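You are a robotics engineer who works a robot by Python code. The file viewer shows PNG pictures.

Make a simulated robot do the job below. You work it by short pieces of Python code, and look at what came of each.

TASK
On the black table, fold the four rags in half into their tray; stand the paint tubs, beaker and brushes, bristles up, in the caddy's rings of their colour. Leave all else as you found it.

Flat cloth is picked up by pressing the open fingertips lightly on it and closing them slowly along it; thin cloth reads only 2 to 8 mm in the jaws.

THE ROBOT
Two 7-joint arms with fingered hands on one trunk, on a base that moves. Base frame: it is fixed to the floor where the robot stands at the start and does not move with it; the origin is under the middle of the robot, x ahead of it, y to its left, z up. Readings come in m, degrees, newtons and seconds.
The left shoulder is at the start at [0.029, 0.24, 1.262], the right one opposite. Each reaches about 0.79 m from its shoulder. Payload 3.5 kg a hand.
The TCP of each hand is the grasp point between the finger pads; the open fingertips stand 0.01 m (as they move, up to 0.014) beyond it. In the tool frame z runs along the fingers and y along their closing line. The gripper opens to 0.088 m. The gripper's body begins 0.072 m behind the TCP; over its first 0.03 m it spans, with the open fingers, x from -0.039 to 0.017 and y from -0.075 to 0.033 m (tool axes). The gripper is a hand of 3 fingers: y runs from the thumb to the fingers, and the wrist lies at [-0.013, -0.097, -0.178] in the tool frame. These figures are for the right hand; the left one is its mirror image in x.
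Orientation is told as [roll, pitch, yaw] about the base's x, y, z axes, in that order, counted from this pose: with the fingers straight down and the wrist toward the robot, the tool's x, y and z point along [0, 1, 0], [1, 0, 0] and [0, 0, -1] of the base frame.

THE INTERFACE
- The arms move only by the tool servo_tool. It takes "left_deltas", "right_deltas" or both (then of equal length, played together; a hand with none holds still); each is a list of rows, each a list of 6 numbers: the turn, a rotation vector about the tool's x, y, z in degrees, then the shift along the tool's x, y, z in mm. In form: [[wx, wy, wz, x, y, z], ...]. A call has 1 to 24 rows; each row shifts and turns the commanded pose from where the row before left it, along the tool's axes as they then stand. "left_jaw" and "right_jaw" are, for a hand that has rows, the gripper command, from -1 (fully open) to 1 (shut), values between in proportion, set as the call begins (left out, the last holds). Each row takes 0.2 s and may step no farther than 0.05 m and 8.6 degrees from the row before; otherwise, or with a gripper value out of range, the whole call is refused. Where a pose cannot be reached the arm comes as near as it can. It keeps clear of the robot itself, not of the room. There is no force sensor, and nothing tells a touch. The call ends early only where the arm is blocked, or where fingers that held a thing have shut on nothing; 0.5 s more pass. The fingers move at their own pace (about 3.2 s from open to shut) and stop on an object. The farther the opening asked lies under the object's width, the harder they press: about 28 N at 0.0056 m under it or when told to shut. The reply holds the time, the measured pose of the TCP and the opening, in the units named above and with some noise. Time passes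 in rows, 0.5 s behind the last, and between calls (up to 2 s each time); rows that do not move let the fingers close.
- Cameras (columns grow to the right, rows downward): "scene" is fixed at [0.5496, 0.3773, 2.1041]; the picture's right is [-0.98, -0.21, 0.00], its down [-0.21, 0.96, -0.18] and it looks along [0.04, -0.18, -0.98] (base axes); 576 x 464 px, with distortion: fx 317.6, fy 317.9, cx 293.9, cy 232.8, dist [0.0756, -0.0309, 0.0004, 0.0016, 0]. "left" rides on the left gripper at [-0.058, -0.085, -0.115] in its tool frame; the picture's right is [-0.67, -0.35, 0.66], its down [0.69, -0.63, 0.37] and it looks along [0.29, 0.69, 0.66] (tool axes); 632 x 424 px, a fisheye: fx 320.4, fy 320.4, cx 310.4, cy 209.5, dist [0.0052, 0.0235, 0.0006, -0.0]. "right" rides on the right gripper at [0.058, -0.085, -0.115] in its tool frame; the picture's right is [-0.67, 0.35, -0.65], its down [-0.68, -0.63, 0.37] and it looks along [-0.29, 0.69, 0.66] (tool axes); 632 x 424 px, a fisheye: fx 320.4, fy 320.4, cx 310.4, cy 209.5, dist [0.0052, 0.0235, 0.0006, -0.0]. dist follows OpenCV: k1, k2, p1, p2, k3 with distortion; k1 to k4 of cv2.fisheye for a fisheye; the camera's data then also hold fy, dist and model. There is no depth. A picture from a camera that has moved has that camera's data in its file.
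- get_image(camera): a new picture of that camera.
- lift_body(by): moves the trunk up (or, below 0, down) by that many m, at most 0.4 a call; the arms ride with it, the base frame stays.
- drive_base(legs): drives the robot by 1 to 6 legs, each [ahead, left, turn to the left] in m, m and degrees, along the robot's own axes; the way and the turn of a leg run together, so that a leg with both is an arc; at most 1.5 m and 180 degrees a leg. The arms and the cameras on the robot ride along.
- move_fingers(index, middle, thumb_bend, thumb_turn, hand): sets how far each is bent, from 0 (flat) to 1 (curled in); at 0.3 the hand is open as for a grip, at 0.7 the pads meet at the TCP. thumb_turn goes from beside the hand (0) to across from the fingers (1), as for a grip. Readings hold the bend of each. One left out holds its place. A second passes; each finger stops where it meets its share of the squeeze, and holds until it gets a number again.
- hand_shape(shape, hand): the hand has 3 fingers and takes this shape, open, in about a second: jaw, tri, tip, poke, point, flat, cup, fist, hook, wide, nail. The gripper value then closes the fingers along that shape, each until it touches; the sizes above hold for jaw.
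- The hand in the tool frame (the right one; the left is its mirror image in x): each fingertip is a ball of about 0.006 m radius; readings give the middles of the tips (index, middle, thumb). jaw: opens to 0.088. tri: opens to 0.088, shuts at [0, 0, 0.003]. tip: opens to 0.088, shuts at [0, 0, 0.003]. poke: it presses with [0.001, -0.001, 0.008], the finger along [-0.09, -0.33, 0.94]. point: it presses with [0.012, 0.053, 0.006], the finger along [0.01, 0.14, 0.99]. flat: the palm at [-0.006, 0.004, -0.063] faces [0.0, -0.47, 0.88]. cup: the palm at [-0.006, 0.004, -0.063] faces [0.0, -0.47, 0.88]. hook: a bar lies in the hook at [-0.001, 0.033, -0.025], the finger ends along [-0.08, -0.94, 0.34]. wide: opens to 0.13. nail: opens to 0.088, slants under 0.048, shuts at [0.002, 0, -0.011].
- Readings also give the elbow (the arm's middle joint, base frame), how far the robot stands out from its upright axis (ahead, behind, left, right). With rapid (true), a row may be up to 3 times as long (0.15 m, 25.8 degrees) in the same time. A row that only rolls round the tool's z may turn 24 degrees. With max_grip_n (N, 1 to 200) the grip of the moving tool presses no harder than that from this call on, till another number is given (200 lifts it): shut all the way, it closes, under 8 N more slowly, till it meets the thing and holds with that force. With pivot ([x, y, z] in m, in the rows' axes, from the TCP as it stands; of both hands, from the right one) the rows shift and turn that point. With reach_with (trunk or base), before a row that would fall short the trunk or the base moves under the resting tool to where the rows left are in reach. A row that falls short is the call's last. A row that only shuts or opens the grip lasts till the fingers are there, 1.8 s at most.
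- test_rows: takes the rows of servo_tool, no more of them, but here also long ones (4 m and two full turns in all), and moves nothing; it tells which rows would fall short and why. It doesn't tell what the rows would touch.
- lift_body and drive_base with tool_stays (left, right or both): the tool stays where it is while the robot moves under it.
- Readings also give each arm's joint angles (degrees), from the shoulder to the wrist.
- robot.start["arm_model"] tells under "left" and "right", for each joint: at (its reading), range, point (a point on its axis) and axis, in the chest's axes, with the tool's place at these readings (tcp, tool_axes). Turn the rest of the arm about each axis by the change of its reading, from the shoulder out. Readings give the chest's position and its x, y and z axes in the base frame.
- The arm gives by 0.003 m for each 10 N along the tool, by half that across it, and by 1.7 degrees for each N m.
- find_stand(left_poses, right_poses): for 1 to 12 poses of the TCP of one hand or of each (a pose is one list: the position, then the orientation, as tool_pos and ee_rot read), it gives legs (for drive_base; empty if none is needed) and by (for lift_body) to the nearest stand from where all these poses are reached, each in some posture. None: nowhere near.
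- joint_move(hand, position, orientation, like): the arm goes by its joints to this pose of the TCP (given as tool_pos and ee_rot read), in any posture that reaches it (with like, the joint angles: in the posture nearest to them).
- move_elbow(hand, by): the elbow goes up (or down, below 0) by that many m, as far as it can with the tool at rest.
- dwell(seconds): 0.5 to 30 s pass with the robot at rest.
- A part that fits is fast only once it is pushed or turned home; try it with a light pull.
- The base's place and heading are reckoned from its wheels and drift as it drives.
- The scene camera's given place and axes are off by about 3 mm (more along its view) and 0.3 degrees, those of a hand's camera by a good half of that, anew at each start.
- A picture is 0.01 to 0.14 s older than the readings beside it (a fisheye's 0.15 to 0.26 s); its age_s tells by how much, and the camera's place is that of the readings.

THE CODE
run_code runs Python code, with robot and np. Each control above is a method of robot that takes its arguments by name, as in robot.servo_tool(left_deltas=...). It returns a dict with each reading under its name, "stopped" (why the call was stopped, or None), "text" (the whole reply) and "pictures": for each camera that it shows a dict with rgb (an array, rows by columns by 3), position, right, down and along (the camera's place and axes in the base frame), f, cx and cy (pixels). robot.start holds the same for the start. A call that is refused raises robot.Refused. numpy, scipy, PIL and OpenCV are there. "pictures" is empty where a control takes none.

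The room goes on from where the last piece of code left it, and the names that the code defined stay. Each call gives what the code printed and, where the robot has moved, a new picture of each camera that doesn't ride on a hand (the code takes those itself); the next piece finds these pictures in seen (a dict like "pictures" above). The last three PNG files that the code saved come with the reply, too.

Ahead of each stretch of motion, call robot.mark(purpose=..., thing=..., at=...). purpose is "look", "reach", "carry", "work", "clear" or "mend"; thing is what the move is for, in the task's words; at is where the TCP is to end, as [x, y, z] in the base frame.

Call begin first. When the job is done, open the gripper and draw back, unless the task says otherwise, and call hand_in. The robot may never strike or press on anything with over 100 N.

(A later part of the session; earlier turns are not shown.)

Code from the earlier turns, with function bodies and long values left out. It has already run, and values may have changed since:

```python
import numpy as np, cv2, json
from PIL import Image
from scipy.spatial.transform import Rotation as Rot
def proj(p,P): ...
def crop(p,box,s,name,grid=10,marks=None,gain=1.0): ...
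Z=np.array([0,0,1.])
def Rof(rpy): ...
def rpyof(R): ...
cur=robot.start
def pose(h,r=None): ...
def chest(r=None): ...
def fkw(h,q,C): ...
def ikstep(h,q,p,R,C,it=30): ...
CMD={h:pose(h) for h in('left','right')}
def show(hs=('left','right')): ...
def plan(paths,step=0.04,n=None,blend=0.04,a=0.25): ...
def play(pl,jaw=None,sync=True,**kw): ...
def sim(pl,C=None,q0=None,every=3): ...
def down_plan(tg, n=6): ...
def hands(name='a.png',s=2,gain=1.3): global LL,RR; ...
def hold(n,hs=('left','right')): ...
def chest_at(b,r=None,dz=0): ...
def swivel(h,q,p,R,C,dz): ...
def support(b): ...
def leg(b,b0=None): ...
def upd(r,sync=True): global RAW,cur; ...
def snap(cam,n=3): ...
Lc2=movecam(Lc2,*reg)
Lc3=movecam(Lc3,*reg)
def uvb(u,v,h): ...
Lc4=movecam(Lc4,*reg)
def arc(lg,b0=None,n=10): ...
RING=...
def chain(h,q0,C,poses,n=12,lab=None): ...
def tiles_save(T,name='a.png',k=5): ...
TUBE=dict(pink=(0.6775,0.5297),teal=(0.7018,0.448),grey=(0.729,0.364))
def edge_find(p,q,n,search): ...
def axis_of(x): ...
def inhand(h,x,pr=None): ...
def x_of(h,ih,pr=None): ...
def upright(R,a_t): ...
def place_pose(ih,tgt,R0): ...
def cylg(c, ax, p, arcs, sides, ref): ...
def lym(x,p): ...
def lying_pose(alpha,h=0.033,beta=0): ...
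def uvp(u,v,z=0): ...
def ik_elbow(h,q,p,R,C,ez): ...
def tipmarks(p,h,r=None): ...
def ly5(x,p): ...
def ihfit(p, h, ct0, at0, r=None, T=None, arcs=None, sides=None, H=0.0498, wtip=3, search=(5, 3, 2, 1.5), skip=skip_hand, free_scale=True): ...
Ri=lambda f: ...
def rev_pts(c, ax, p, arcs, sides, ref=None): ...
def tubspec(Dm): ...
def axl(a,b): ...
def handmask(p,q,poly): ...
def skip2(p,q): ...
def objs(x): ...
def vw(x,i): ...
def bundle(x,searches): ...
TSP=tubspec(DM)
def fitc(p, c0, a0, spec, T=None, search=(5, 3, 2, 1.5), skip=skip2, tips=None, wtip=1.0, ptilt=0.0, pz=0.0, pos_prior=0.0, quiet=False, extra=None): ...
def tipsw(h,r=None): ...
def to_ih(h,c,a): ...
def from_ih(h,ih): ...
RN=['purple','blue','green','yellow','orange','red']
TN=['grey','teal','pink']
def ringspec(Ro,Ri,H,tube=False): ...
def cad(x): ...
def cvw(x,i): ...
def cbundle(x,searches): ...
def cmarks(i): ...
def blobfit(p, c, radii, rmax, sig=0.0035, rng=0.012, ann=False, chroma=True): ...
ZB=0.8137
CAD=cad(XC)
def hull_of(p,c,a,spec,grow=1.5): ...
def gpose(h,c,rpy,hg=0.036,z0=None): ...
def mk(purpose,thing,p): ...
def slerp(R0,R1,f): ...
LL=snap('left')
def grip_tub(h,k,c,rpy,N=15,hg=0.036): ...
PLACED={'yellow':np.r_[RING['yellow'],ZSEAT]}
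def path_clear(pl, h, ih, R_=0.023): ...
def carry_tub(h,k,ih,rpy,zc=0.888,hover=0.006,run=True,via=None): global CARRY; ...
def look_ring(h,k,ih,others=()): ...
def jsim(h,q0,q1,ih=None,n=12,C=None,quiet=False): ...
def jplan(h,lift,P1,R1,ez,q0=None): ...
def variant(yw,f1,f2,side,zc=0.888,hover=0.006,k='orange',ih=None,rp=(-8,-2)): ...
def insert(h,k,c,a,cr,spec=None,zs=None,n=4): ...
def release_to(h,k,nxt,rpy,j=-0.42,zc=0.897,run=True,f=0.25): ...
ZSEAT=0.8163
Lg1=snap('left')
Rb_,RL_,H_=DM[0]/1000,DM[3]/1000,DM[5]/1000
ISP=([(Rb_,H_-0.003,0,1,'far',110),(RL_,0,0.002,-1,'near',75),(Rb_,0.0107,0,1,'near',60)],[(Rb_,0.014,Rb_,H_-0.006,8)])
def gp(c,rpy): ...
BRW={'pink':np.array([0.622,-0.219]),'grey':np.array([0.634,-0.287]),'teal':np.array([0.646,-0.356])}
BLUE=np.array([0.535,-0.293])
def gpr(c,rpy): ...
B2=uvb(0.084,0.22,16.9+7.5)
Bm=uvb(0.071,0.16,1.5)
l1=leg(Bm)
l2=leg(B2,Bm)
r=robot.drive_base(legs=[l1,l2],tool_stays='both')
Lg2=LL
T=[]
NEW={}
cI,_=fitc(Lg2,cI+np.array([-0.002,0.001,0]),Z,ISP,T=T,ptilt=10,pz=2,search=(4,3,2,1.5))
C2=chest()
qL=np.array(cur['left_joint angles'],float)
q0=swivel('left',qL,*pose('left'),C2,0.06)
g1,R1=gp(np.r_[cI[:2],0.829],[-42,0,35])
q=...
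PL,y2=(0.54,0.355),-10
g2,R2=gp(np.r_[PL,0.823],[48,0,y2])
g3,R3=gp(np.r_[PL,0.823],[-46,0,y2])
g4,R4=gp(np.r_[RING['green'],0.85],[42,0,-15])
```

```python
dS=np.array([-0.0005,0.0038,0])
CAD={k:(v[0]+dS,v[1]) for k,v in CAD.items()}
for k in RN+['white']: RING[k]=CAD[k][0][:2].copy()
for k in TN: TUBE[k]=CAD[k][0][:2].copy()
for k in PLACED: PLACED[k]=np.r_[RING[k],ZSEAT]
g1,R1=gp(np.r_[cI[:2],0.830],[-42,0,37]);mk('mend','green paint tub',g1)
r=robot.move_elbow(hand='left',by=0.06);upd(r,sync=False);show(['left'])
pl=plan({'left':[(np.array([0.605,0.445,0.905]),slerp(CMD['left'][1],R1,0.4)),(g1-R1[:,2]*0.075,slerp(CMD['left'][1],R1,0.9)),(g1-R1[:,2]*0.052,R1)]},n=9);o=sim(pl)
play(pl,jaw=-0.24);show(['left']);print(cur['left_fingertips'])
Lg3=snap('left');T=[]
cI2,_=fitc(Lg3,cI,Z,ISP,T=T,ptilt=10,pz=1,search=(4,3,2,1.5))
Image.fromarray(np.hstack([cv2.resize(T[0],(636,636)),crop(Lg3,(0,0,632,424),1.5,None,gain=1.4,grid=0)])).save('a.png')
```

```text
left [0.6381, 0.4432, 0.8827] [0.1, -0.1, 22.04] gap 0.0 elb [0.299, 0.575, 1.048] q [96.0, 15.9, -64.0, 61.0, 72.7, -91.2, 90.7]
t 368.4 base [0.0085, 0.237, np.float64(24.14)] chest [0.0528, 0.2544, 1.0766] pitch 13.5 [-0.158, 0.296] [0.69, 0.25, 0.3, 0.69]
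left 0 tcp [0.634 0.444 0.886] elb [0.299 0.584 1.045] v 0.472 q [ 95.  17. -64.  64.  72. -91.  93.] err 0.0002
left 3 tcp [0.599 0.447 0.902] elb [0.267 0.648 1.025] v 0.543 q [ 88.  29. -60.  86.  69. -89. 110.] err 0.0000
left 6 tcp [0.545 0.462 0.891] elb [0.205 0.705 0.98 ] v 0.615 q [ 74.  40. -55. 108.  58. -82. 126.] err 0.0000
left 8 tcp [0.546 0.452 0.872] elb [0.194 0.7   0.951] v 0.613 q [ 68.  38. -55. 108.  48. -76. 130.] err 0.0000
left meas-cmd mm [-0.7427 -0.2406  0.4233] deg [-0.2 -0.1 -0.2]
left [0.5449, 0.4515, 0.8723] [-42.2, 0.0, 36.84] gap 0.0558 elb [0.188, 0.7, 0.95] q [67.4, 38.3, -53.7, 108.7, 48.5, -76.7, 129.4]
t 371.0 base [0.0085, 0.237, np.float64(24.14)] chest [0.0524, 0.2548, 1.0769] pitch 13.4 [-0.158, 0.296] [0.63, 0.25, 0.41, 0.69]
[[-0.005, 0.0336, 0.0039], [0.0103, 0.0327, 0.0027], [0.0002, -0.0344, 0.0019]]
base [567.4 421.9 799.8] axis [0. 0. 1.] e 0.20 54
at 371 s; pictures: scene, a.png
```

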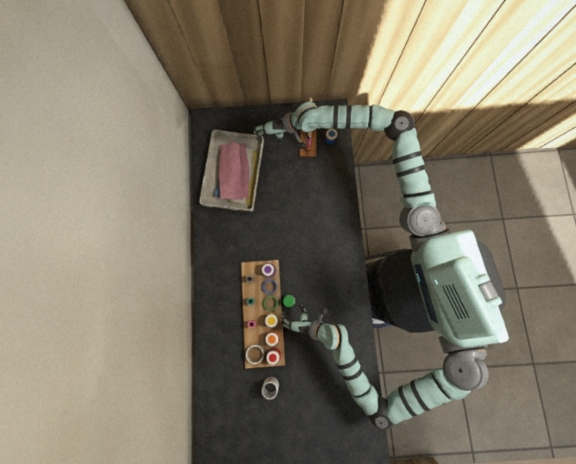

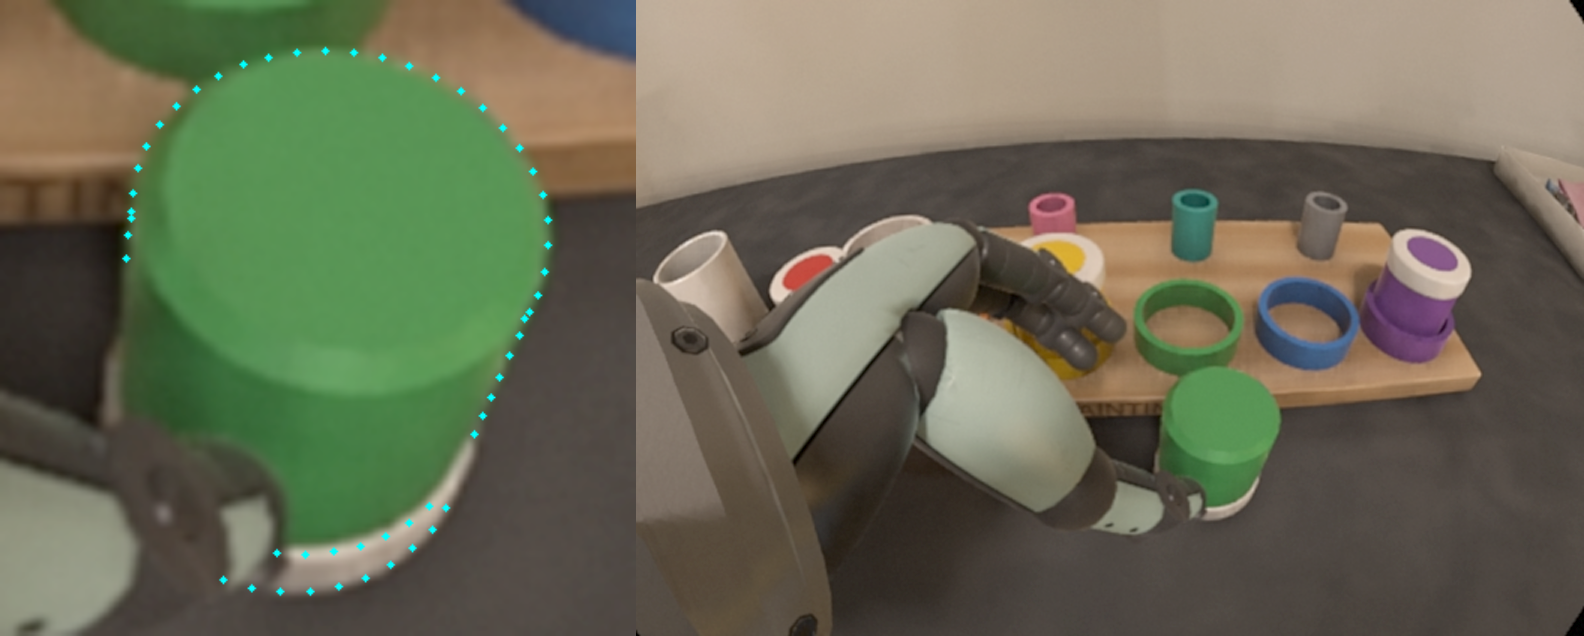

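```python
cI=cI2;g1,R1=gp(np.r_[cI[:2],0.830],[-42,0,37]);mk('mend','green paint tub',g1)
play(down_plan({'left':(g1,R1)},n=5));play(hold(1,('left',)),jaw=1,max_grip_n=15);show(['left']);print(cur['left_fingertips'])
Lg4=snap('left');T=[]
ISP=([(Rb_,H_-0.003,0,1,'far',100),(Rb_-0.0028,H_,0,1,'near',90),(RL_,0,0.002,-1,'near',75)],[(Rb_,0.014,Rb_,H_-0.006,8)])
c,a=fitc(Lg4,cI,Z,ISP,T=T,tips=tipsw('left'),search=(6,3,2,1.5));IHI=to_ih('left',c,a);print(IHI)
Image.fromarray(np.hstack([cv2.resize(T[0],(630,630)),crop(Lg4,(250,170,470,380),3,None,gain=1.5,grid=0)])).save('a.png')
```

```text
left meas-cmd mm [-0.6432  1.9024 -0.8331] deg [ 0.   0.1 -0.1]
left meas-cmd mm [-0.5432  1.6024 -0.5331] deg [ 0.   0.1 -0.1]
left [0.5667, 0.4245, 0.8327] [-41.9, 0.1, 36.94] gap 0.0354 elb [0.204, 0.668, 0.928] q [66.3, 30.7, -56.5, 100.2, 41.3, -72.8, 128.3]
t 375.0 base [0.0085, 0.237, np.float64(24.14)] chest [0.0523, 0.2548, 1.0769] pitch 13.4 [-0.158, 0.296] [0.63, 0.25, 0.38, 0.69]
[[-0.0046, 0.0224, 0.0041], [0.01, 0.0232, 0.0038], [-0.0002, -0.0286, 0.0017]]
base [563.3 423.3 802.7] axis [ 0.038 -0.001  0.999] e 0.24 35 ('radial', array([25.7, 26.3, 26.1]), 'along', array([30.9, 21.2, 28.2]))
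(array([ 0.0209, -0.0033,  0.0216]), array([-0.6852,  0.0281, -0.7278]))
at 375 s; pictures: scene, a.png
```

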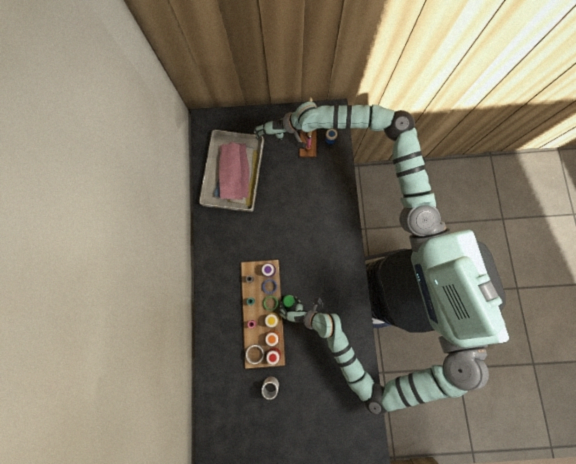

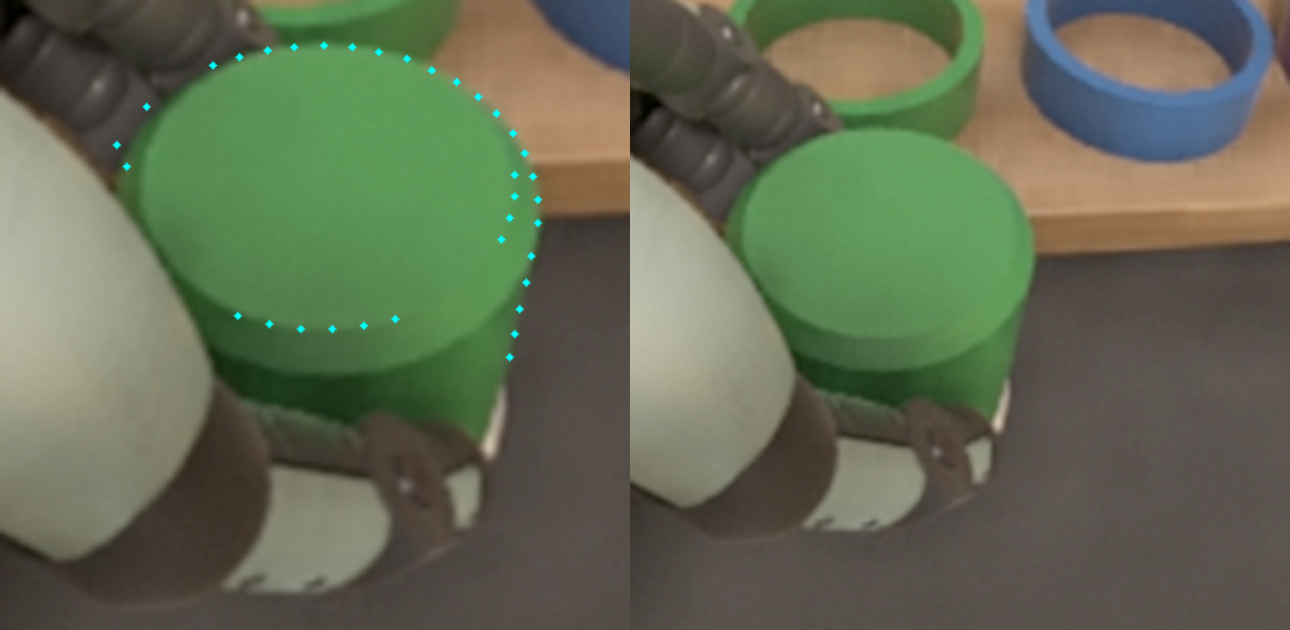

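```python
PL,y2=np.array([0.535,0.36]),-10
p0,R0=CMD['left'];ctr=IHI[0]+IHI[1]*0.0256
def lay_pose(ctr,ax_t,z,yaw):
    R=Rof([47,0,yaw]);a=R@ax_t;want=np.r_[a[:2]/np.linalg.norm(a[:2])*np.cos(np.radians(1.5)),-np.sin(np.radians(1.5))]
    v=np.cross(a,want);R=Rot.from_rotvec(v).as_matrix()@R;return np.r_[PL,z]-R@ctr,R
P2,R2=lay_pose(ctr,IHI[1],0.8235+0.012,y2);print(P2,rpyof(R2))
pl=plan({'left':[(p0+np.array([-0.006,-0.002,0.028]),slerp(R0,R2,0.05)),(np.r_[(p0+P2)[:2]/2-[0.008,0],0.866],slerp(R0,R2,0.55)),(P2+Z*0.012,slerp(R0,R2,0.96)),(P2,R2)]});print(len(pl['left']));o=sim(pl,every=3)
print([round(float((p+R@ctr)[2]-0.0256*abs((R@IHI[1])[2])-0.023*np.hypot(*(R@IHI[1])[:2])),3) for p,R in pl['left']])
mk('mend','green paint tub',P2-Z*0.012);play(pl);show(['left']);print(cur['left_fingertips'])
Lg5=snap('left');T=[]
c,a=fitc(Lg5,*from_ih('left',IHI),ISP,T=T,tips=tipsw('left'),search=(6,3,2,1.5));print(to_ih('left',c,a),'centre',c+a*0.0256)
Image.fromarray(np.hstack([cv2.resize(T[0],(636,636)),crop(Lg5,(0,0,632,424),1.5,None,gain=1.4,grid=0)])).save('a.png')
```

```text
[0.5368 0.3552 0.835 ] [48.2276  0.0345 -9.9996]
18
left 0 tcp [0.565 0.422 0.843] elb [0.212 0.668 0.933] v 0.577 q [ 68.  30. -57. 101.  43. -75. 128.] err 0.0000
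left 3 tcp [0.557 0.414 0.862] elb [0.236 0.661 0.964] v 0.564 q [ 75.  30. -59. 102.  52. -87. 123.] err 0.0000
left 6 tcp [0.55  0.401 0.864] elb [0.264 0.636 0.994] v 0.532 q [ 83.  25. -65.  99.  59. -99. 116.] err 0.0000
left 9 tcp [0.544 0.387 0.865] elb [0.287 0.602 1.017] v 0.493 q [  90.   20.  -71.   95.   65. -109.  109.] err 0.0000
left 12 tcp [0.54  0.371 0.856] elb [0.303 0.558 1.028] v 0.446 q [  95.   12.  -77.   88.   68. -117.  100.] err 0.0000
left 15 tcp [0.537 0.356 0.847] elb [0.309 0.517 1.03 ] v 0.405 q [  97.    5.  -83.   81.   70. -121.   92.] err 0.0000
left 17 tcp [0.537 0.355 0.835] elb [0.309 0.507 1.026] v 0.396 q [  97.    2.  -85.   79.   68. -121.   89.] err 0.0001
[0.812, 0.826, 0.828, 0.827, 0.826, 0.826, 0.826, 0.827, 0.828, 0.828, 0.827, 0.825, 0.824, 0.824, 0.823, 0.823, 0.818, 0.812]
left meas-cmd mm [-0.4066  1.0232 -0.6169] deg [ 0.1 -0.  -0.1]
left [0.5364, 0.3562, 0.8344] [48.3, 0.0, -10.06] gap 0.0351 elb [0.306, 0.51, 1.027] q [97.1, 3.3, -85.3, 79.8, 68.5, -121.7, 89.6]
t 379.0 base [0.0085, 0.237, np.float64(24.14)] chest [0.0527, 0.2538, 1.0768] pitch 13.4 [-0.158, 0.296] [0.58, 0.25, 0.31, 0.69]
[[-0.0046, 0.0224, 0.0041], [0.0099, 0.0222, 0.0031], [-0.0005, -0.0279, 0.0036]]
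base [539.3 385.  837.7] axis [-0.193 -0.978 -0.076] e 0.21 29 ('radial', array([26.1, 25. , 25.5]), 'along', array([29. , 19.2, 27.4]))
(array([ 0.0216, -0.0021,  0.0193]), array([-0.72  , -0.0194, -0.6937])) centre [0.5344 0.3599 0.8357]
at 379 s; pictures: scene, a.png
```

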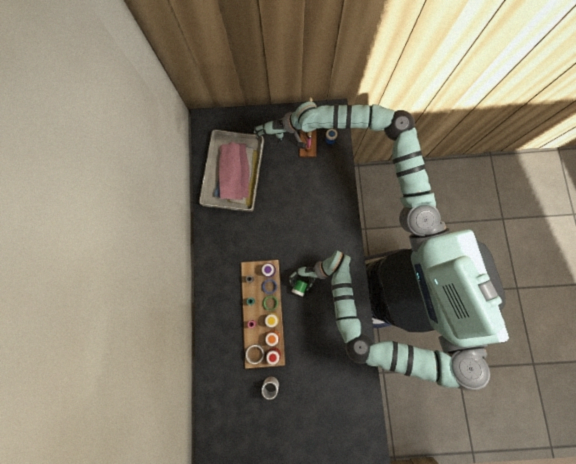

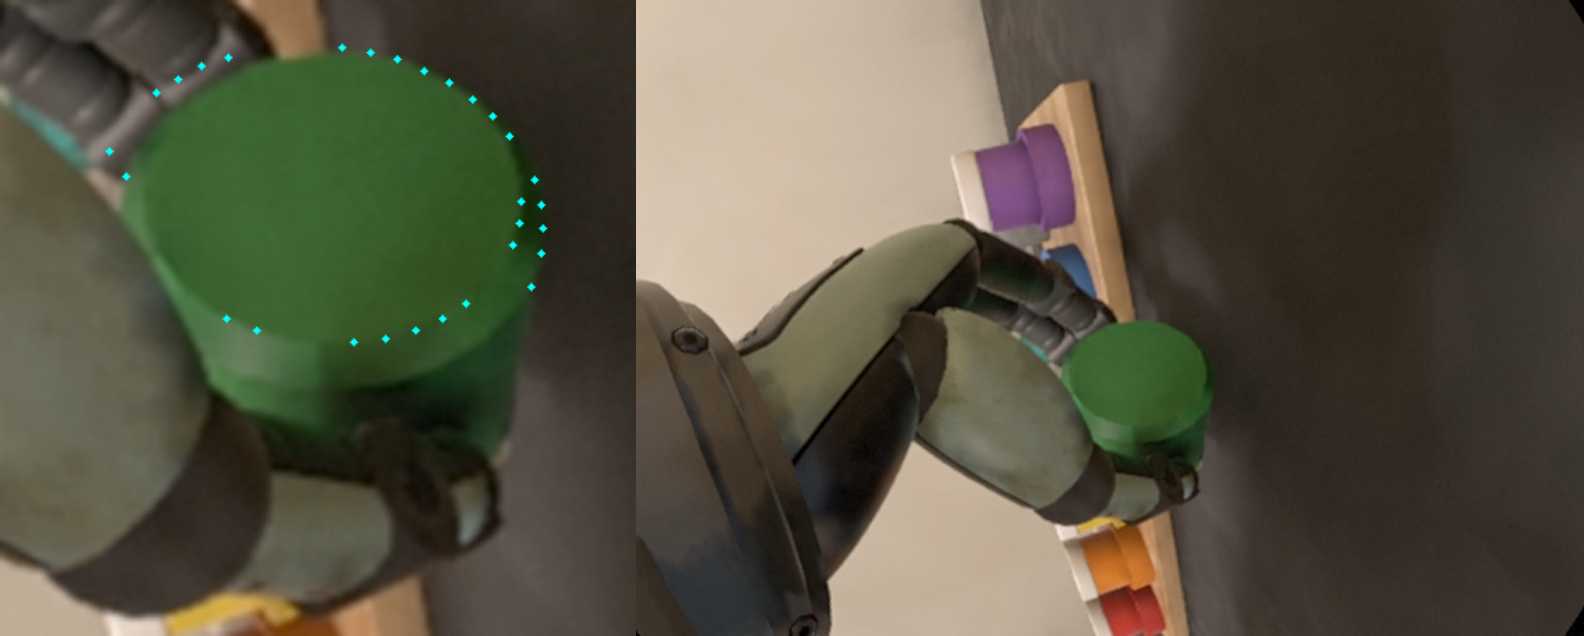

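```python
P,R=CMD['left']
play(down_plan({'left':(P-Z*0.0122,R)},n=3));print(cur['left_tool_pos'],cur['left_finger_gap'])
play(hold(1,('left',)),jaw=-0.27);show(['left'])
Lg6=snap('left');T=[]
c,a=fitc(Lg6,c-Z*0.012,a,ISP,T=T,search=(6,3,2,1.5));print('centre',c+a*0.0256)
S=snap('scene',6)
Image.fromarray(np.hstack([cv2.resize(T[0],(630,630)),crop(Lg6,(250,170,470,380),3,None,gain=1.8,grid=0),crop(S,(265,255,335,325),9,None,gain=1.3,grid=0)])).save('a.png')
```

```text
left meas-cmd mm [-0.3066  1.3232  0.5831] deg [ 0.  -0.1 -0.1]
[0.5365, 0.3565, 0.8234] 0.0353
left meas-cmd mm [-0.5066  1.7232 -0.1169] deg [-0.  -0.  -0.1]
left [0.5363, 0.3569, 0.8227] [48.2, 0.0, -10.06] gap 0.0581 elb [0.305, 0.509, 1.021] q [96.1, 2.8, -86.3, 78.9, 66.9, -120.2, 89.4]
t 381.1 base [0.0085, 0.237, np.float64(24.14)] chest [0.0526, 0.2539, 1.0768] pitch 13.4 [-0.158, 0.296] [0.58, 0.25, 0.31, 0.69]
base [537.5 386.9 825.3] axis [-0.162 -0.985 -0.054] e 0.20 30 
centre [0.5333 0.3617 0.8239]
at 381 s; pictures: scene, a.png
```

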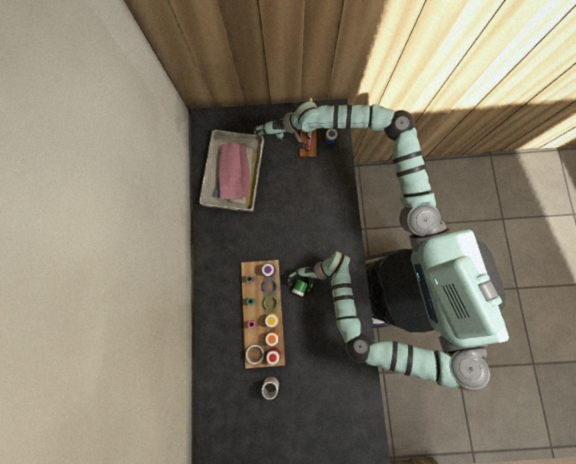

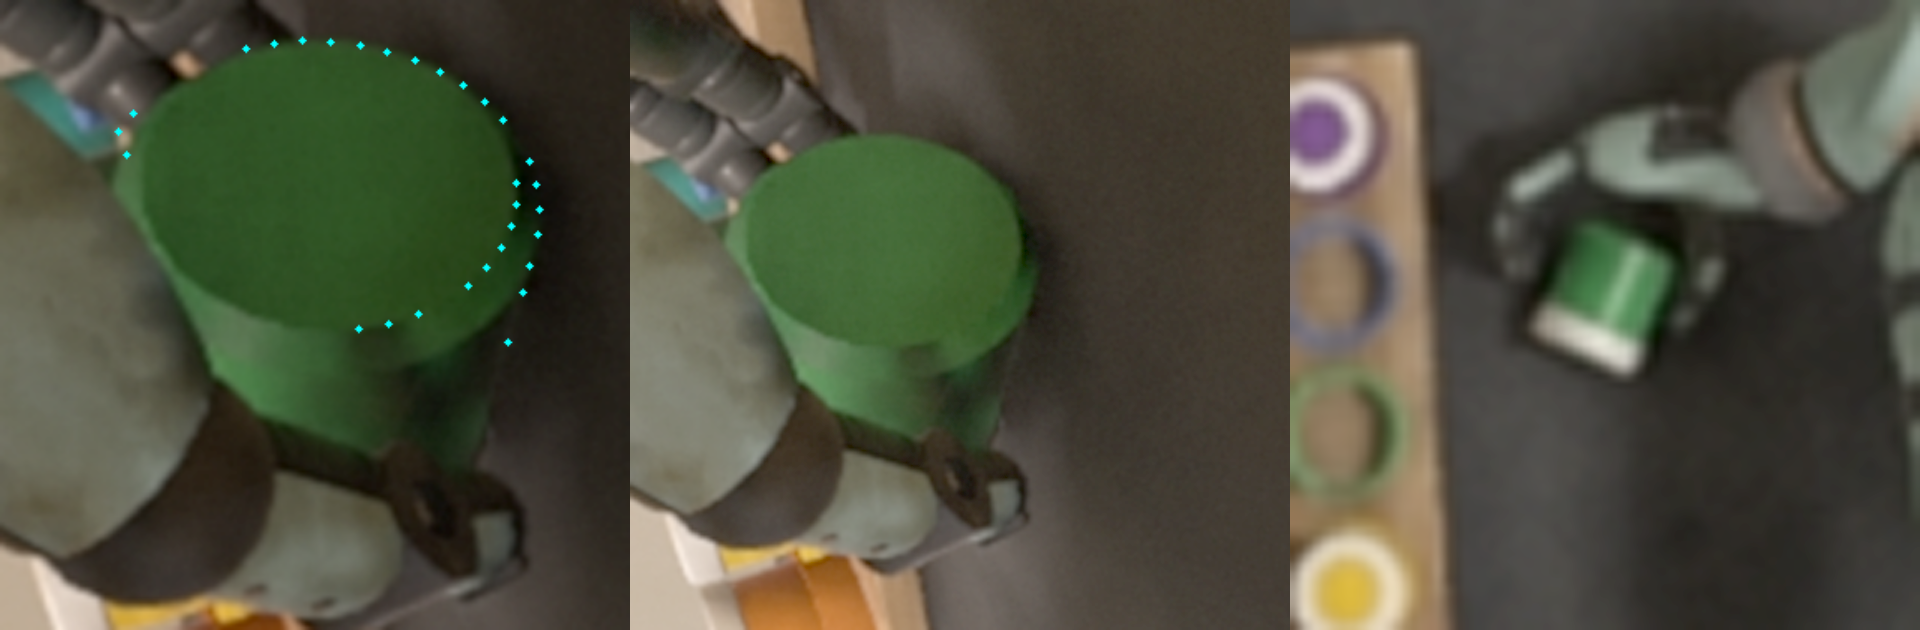

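```python
YC=np.array([0.5345,0.3617,0.823]);YA=80.3
P3,R3=lying_pose(48,h=0.034);p0,R0=CMD['left']
pl=plan({'left':[((p0+P3)/2+Z*0.002,slerp(R0,R3,0.5)),(P3,R3)]});print(len(pl['left']));o=sim(pl,every=4)
mk('mend','green paint tub',P3);play(pl);show(['left'])
Lg7=snap('left');T=[];ax_=axl(YA,1.5)
c,a=fitc(Lg7,YC-ax_*0.0256,ax_,TSP,T=T,search=(7,4,2,1.5));ih=to_ih('left',c,a);print('centre',c+a*0.0256,'head',np.degrees(np.arctan2(a[1],a[0])),'axis point at 34 mm in tool',(ih[0]+ih[1]*0.034)*1000)
Image.fromarray(np.hstack([cv2.resize(T[0],(630,630)),crop(Lg7,(250,170,470,380),3,None,gain=1.5,grid=0,marks=tipmarks(Lg7,'left'))])).save('a.png')
```

```text
17
left 0 tcp [0.537 0.356 0.823] elb [0.307 0.51  1.02 ] v 0.399 q [  96.    3.  -86.   79.   67. -118.   89.] err 0.0001
left 4 tcp [0.537 0.359 0.825] elb [0.298 0.569 1.019] v 0.458 q [  92.   14.  -77.   87.   66. -102.   86.] err 0.0000
left 8 tcp [0.537 0.364 0.826] elb [0.268 0.63  0.995] v 0.525 q [ 84.  24. -67.  92.  69. -79.  76.] err 0.0000
left 12 tcp [0.536 0.369 0.826] elb [0.231 0.661 0.955] v 0.565 q [ 73.  29. -58.  88.  81. -57.  58.] err 0.0000
left 16 tcp [0.536 0.372 0.826] elb [0.211 0.661 0.924] v 0.571 q [ 66.  29. -51.  83.  98. -50.  42.] err 0.0000
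left meas-cmd mm [ 0.0207  1.7907 -0.9505] deg [0.2 0.1 0. ]
left [0.5363, 0.3739, 0.8248] [-47.8, 0.1, -9.66] gap 0.0578 elb [0.207, 0.661, 0.923] q [65.6, 28.8, -50.5, 83.1, 97.4, -50.8, 42.4]
t 384.8 base [0.0085, 0.237, np.float64(24.14)] chest [0.0524, 0.255, 1.0767] pitch 13.4 [-0.158, 0.296] [0.6, 0.25, 0.38, 0.69]
base [532.  338.5 819.8] axis [0.108 0.99  0.094] e 0.21 44 
centre [0.5347 0.3638 0.8222] head 83.78097697501747 axis point at 34 mm in tool [ 0.0691 -0.3579  2.6037]
at 385 s; pictures: scene, a.png
```

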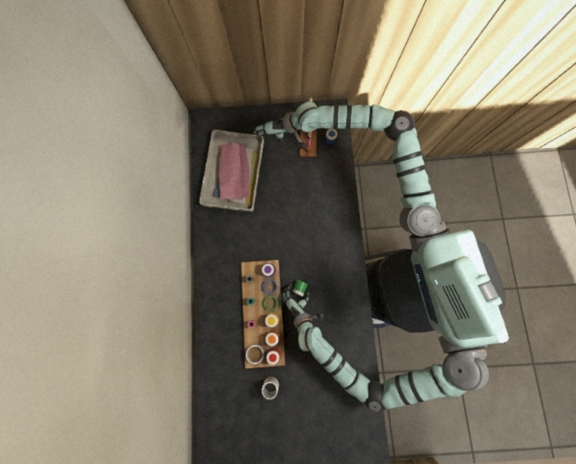

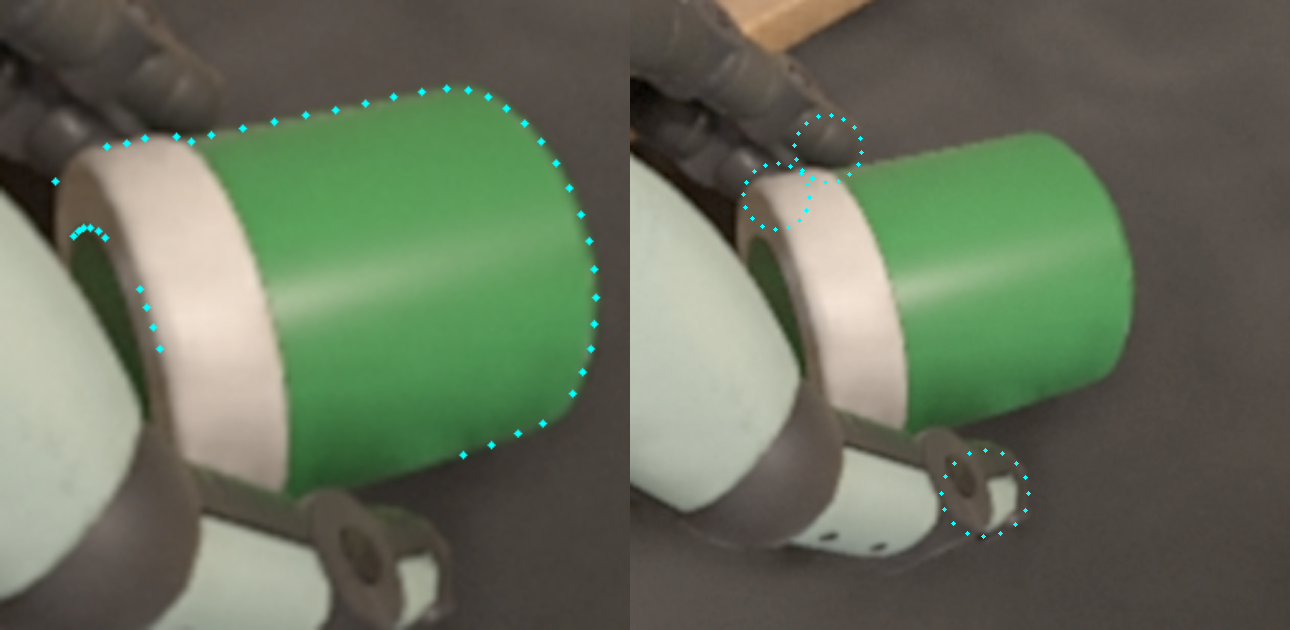

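```python
T=[]
def fitbest(p,c0,a0,spec,T=None,n=12,sp=0.003,st=0.04,seed=0,**kw):
    rs=np.random.RandomState(seed);best=None
    for i in range(n):
        a1=np.array(a0)+(rs.randn(3)*st if i else 0);a1/=np.linalg.norm(a1);c1=np.array(c0)+(np.array(a0)-a1)*0.03+(rs.randn(3)*sp if i else 0)
        try: c,a=fitc(p,c1,a1,spec,quiet=True,**kw)
        except Exception as e: continue
        P_,T_=rev_pts(c,a,p,*spec);q=proj(p,P_);t=proj(p,P_+T_*1e-4)-q;t/=np.linalg.norm(t,axis=1)[:,None];off,g,ok=edge_find(p,q,np.c_[-t[:,1],t[:,0]],1.5)
        ok&=~kw.get('skip',skip2)(p,q) if kw.get('skip',skip2) else True
        if kw.get('extra'): ok&=~kw['extra'](p,q)
        sc=(ok*np.minimum(g/15,1)*np.exp(-(off/0.6)**2)).sum()
        if best is None or sc>best[0]: best=(sc,c,a)
    kw['search']=(1.5,1.5);return fitc(p,best[1],best[2],spec,T=T,**kw)
c,a=fitbest(Lg7,YC-ax_*0.0256,ax_,TSP,T=T,search=(5,3,1.5));ih=to_ih('left',c,a);print('centre',c+a*0.0256,'head',np.degrees(np.arctan2(a[1],a[0])),'axis point at 34 mm in tool',(ih[0]+ih[1]*0.034)*1000)
pt=(ih[0]+ih[1]*0.034)*1000;up_=-0.743*pt[0]-0.669*pt[2];al=0.669*(pt[0]-1)-0.743*(pt[2]-3);print('up',up_,'along',al)
if abs(up_+2)<2.5 and abs(al)<4:
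    play(hold(1,('left',)),jaw=1,max_grip_n=15);show(['left']);print(cur['left_fingertips'])
    Lg8=snap('left');c,a=fitbest(Lg8,c,a,TSP,T=T,tips=tipsw('left'),search=(5,3,1.5));IH=to_ih('left',c,a);print(IH)
tiles_save(T,'a.png')
```

```text
base [530.9 337.9 820.8] axis [0.169 0.985 0.031] e 0.17 57 
centre [0.5352 0.3632 0.8216] head 80.24663906191334 axis point at 34 mm in tool [0.5736 0.779  3.7298]
up -2.921406612982754 along -0.8274887614958499
left meas-cmd mm [-0.5793  1.7907 -0.7505] deg [0.2 0.1 0. ]
left [0.5357, 0.3739, 0.825] [-47.8, 0.1, -9.66] gap 0.0361 elb [0.206, 0.662, 0.923] q [65.6, 28.9, -50.5, 83.4, 97.4, -50.9, 42.7]
t 386.7 base [0.0085, 0.237, np.float64(24.14)] chest [0.0524, 0.2549, 1.0767] pitch 13.4 [-0.158, 0.296] [0.6, 0.25, 0.38, 0.69]
[[-0.0048, 0.0238, 0.0032], [0.0091, 0.0232, 0.0031], [0.0007, -0.0283, 0.0019]]
base [529.  340.1 820.9] axis [0.137 0.989 0.048] e 0.20 48 ('radial', array([25.9, 26.1, 26.3]), 'along', array([28.3, 37.2, 34.4]))
(array([-0.0201, -0.0009,  0.0282]), array([ 0.6349, -0.0311, -0.7719]))
at 387 s; pictures: scene, a.png
```

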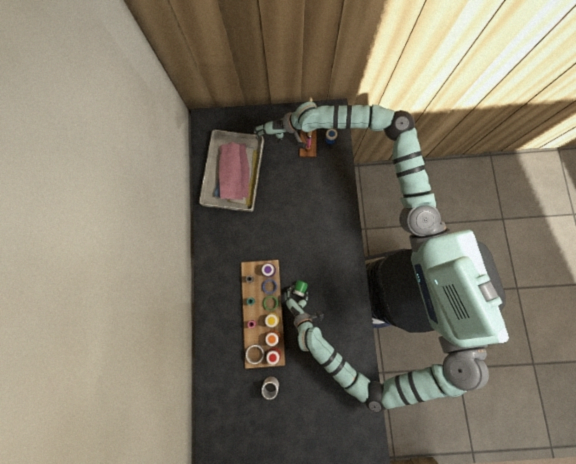

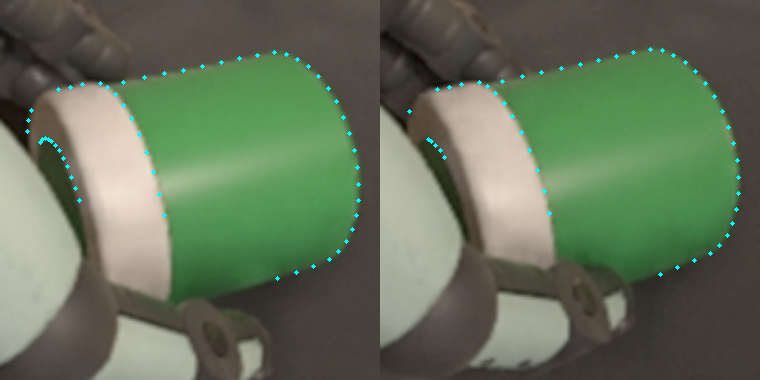

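```python
CARRY='green';h='left';p0,R0=CMD[h]
IHs=(IH[0]+np.array([0.001,0,0.0008]),np.array([0.61,-0.031,-0.792]))
Pp,Rp=place_pose(IHs,np.r_[RING['green'],ZB+0.016+0.008],Rof([38,0,-10]));print(Pp,rpyof(Rp))
pl=plan({h:[(p0+np.array([0.003,0.002,0.03]),slerp(R0,Rp,0.1)),(np.array([0.56,0.39,0.88]),slerp(R0,Rp,0.6)),(np.array([0.605,0.422,0.892]),slerp(R0,Rp,0.95)),(Pp+Z*0.012,Rp),(Pp,Rp)]},blend=0.025);o=sim(pl,every=3);print(len(pl[h]),path_clear(pl,h,IHs))
print([((p+R@IHs[0])).round(3) for p,R in pl[h][::2]])
mk('carry','green paint tub',Pp-Z*0.022);play(pl);show([h])
Lo5,c,a,out=look_ring('left','green',IHs,('blue',))
```

```text
[0.6365 0.4433 0.8723] [ 37.6035   1.7762 -10.0061]
left 0 tcp [0.537 0.373 0.832] elb [0.214 0.663 0.929] v 0.572 q [ 67.  29. -51.  84.  96. -52.  45.] err 0.0000
left 3 tcp [0.544 0.377 0.861] elb [0.239 0.667 0.979] v 0.568 q [ 78.  31. -57.  88.  87. -61.  59.] err 0.0000
left 6 tcp [0.554 0.385 0.873] elb [0.267 0.648 1.025] v 0.542 q [ 88.  29. -64.  89.  80. -74.  69.] err 0.0000
left 9 tcp [0.571 0.398 0.883] elb [0.29  0.613 1.06 ] v 0.502 q [ 97.  24. -71.  84.  77. -87.  72.] err 0.0000
left 12 tcp [0.602 0.42  0.891] elb [0.306 0.569 1.076] v 0.455 q [103.  16. -78.  73.  73. -94.  68.] err 0.0000
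left 15 tcp [0.637 0.443 0.872] elb [0.31  0.545 1.064] v 0.431 q [102.  11. -81.  60.  66. -88.  59.] err 0.0001
16 0.0185
[array([0.53 , 0.339, 0.826]), array([0.534, 0.343, 0.845]), array([0.541, 0.352, 0.846]), array([0.548, 0.362, 0.847]), array([0.557, 0.375, 0.85 ]), array([0.578, 0.396, 0.852]), array([0.6  , 0.419, 0.856]), array([0.634, 0.446, 0.848])]
left meas-cmd mm [ 0.4741  1.3733 -0.5983] deg [0.  0.1 0.1]
left [0.637, 0.4447, 0.8717] [37.6, 1.9, -9.86] gap 0.0354 elb [0.307, 0.547, 1.065] q [102.0, 12.0, -80.5, 61.5, 66.4, -88.5, 59.4]
t 390.3 base [0.0085, 0.237, np.float64(24.14)] chest [0.0533, 0.2545, 1.0759] pitch 13.5 [-0.158, 0.296] [0.7, 0.25, 0.3, 0.69]
base [635.4 446.8 836. ] axis [0.01  0.003 1.   ] e 0.18 52 ('radial', array([25.5, 25.9, 26. ]), 'along', array([29.7, 38.3, 34.2]))
in hand shift [-1.3  0.2  0.4]
base [634.7 445.1 812.7] axis [-0.  0.  1.] e 0.14 55 
green ring-model [-0.3 -1.2 -0.9]
base [653.5 383.9 811.8] axis [ 0. -0.  1.] e 0.17 99 
blue ring-model [ 0.5 -0.2 -1.8]
ring - tub [ -0.7  -1.8 -23.3]
at 390 s; pictures: scene, b.png, a.png
```

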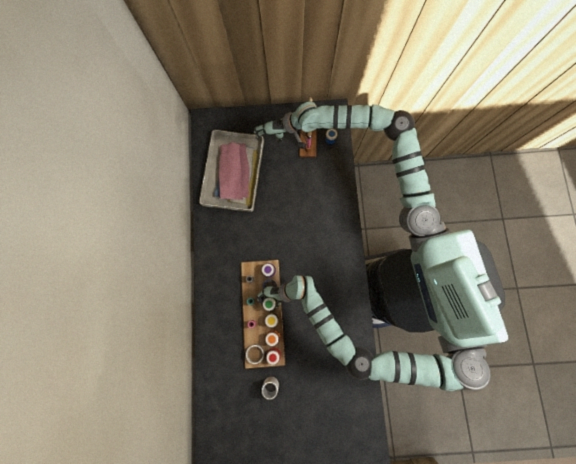

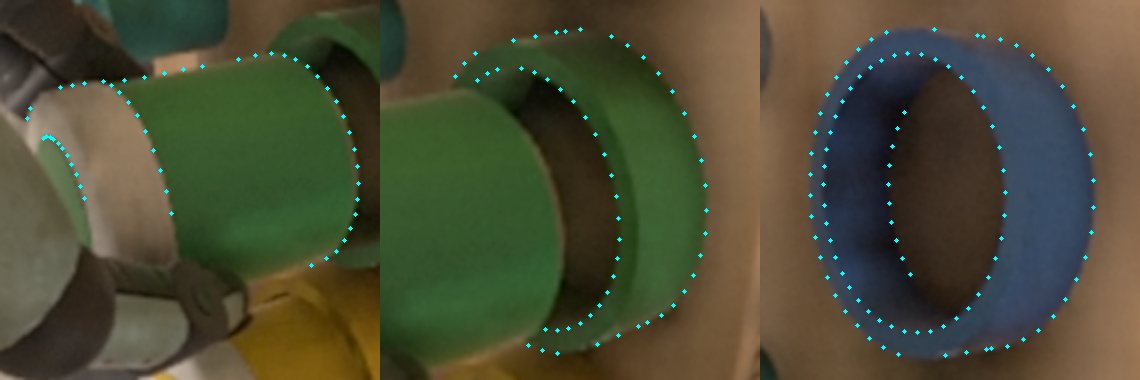

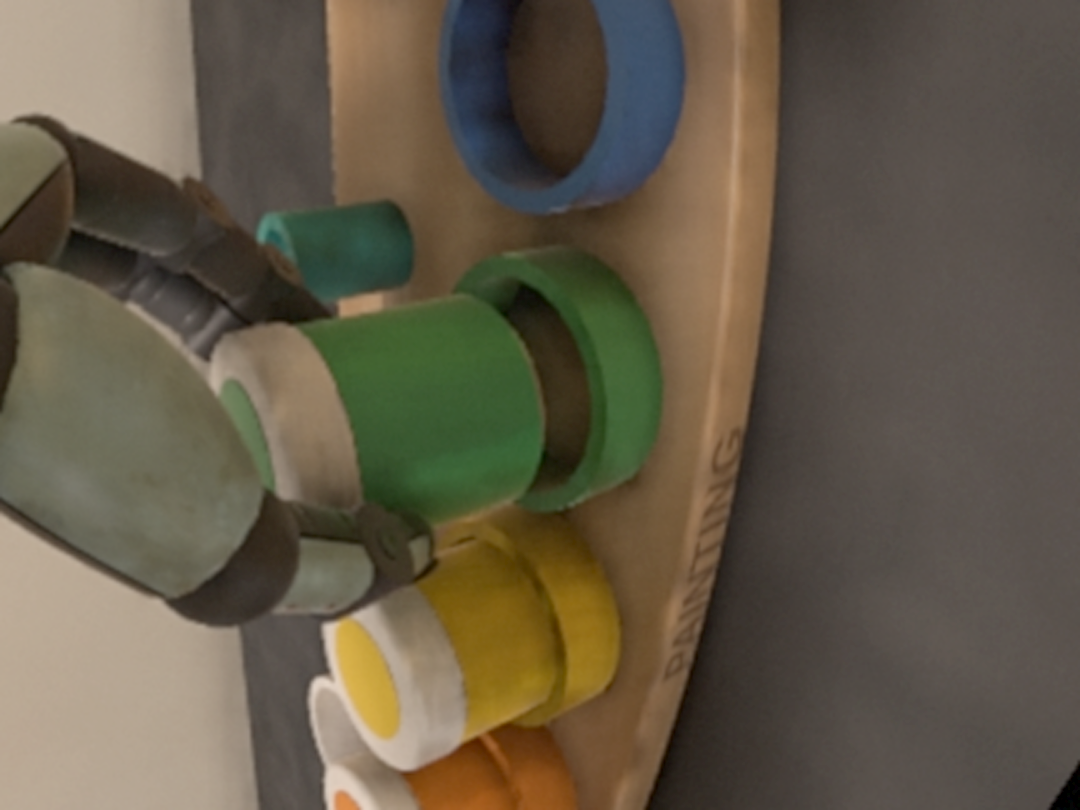

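```python
c2,a2=insert('left','green',c,a,c+np.array([-0.0004,-0.0013,0]),zs=0.8148)
```

```text
left meas-cmd mm [-0.1259  1.4733  0.7987] deg [-0.  -0.1  0.1]
left [0.636, 0.4435, 0.8519] [37.6, 1.7, -9.86] gap 0.0354 elb [0.306, 0.544, 1.054] q [100.2, 10.9, -81.5, 60.5, 64.0, -86.7, 60.0]
t 391.5 base [0.0085, 0.237, np.float64(24.14)] chest [0.0526, 0.2541, 1.0761] pitch 13.5 [-0.158, 0.296] [0.7, 0.25, 0.3, 0.69]
base [634.  445.4 816.7] axis [ 0.005 -0.007  1.   ] e 0.11 32 ('radial', array([26. , 25.6, 25.8]), 'along', array([29.2, 38.2, 33.5]))
in hand shift [ 0.1 -0.5 -0.6]
at 391 s; pictures: scene, a.png
```

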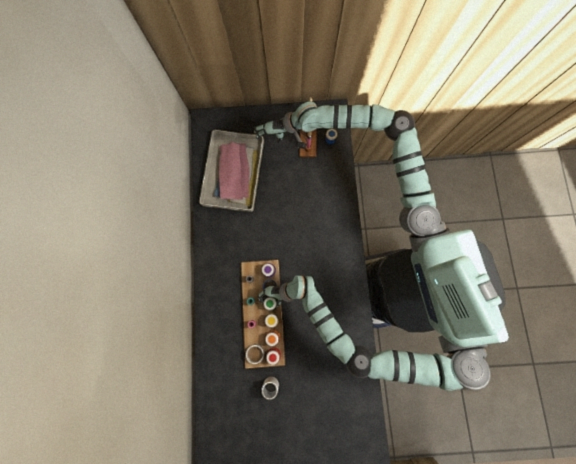

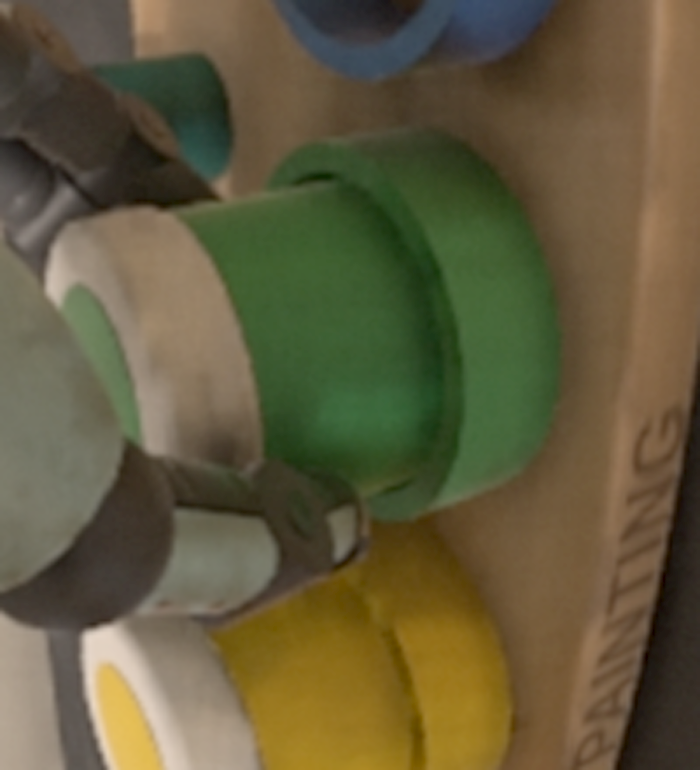

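```python
S=snap('scene',8)
offs={k:blobfit(S,PLACED[k]+Z*0.0512,[0.0149],0.021)[0] for k in('purple','orange','red','yellow')};print(offs)
print('blue',blobfit(S,np.r_[BLUE,0.851],[0.0149],0.021,rng=0.018))
a1=crop(Lc4,(540,20,632,160),4,None,gain=1.3,grid=20);a2=crop(Lg3,(0,130,120,270),4,None,gain=1.3,grid=20);a3=crop(Lc3,(200,80,320,220),4,None,gain=1.3,grid=20);a4=crop(Lc2,(310,284,450,424),4,None,gain=1.3,grid=20)
Image.fromarray(np.hstack([a1,a2,a3,a4])).save('a.png')
rp={k:v for k,v in globals().items() if isinstance(v,dict) and 'rgb' in v and v.get('cam')=='right'};print({k:v['position'].round(3) for k,v in rp.items()})
ks=list(rp)[:12];ims=[cv2.putText(np.ascontiguousarray(rp[k]['rgb']).astype(np.uint8).copy(),k,(10,30),0,1,(255,255,0),2) for k in ks]
while len(ims)%3: ims.append(np.zeros_like(ims[0]))
Image.fromarray(np.vstack([np.hstack(ims[i:i+3]) for i in range(0,len(ims),3)])).save('b.png')
```

```text
{'purple': array([-8.3, -4.3]), 'orange': array([-8.4, -6.7]), 'red': array([-8. , -7.5]), 'yellow': array([-10.2,  -8.4])}
blue (array([-7.9, -3.9]), np.float64(0.22))
{'R1c': array([ 0.448, -0.098,  1.161]), 'R2c': array([ 0.446, -0.099,  0.983]), 'RR': array([ 0.642, -0.101,  1.089]), 'Rc1': array([0.576, 0.207, 1.06 ]), 'Rc2': array([0.489, 0.501, 1.064]), 'Rc3': array([0.265, 0.507, 1.007]), 'Rc4': array([0.332, 0.757, 1.063]), 'Rc5': array([0.303, 0.731, 1.115]), 'Rt1': array([ 0.735, -0.116,  1.087]), 'RRh': array([ 0.735, -0.116,  1.087]), 'R_before': array([ 0.64 , -0.104,  1.088]), 'Rb2': array([ 0.642, -0.1  ,  1.089])}
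at 391 s; pictures: a.png, b.png
```

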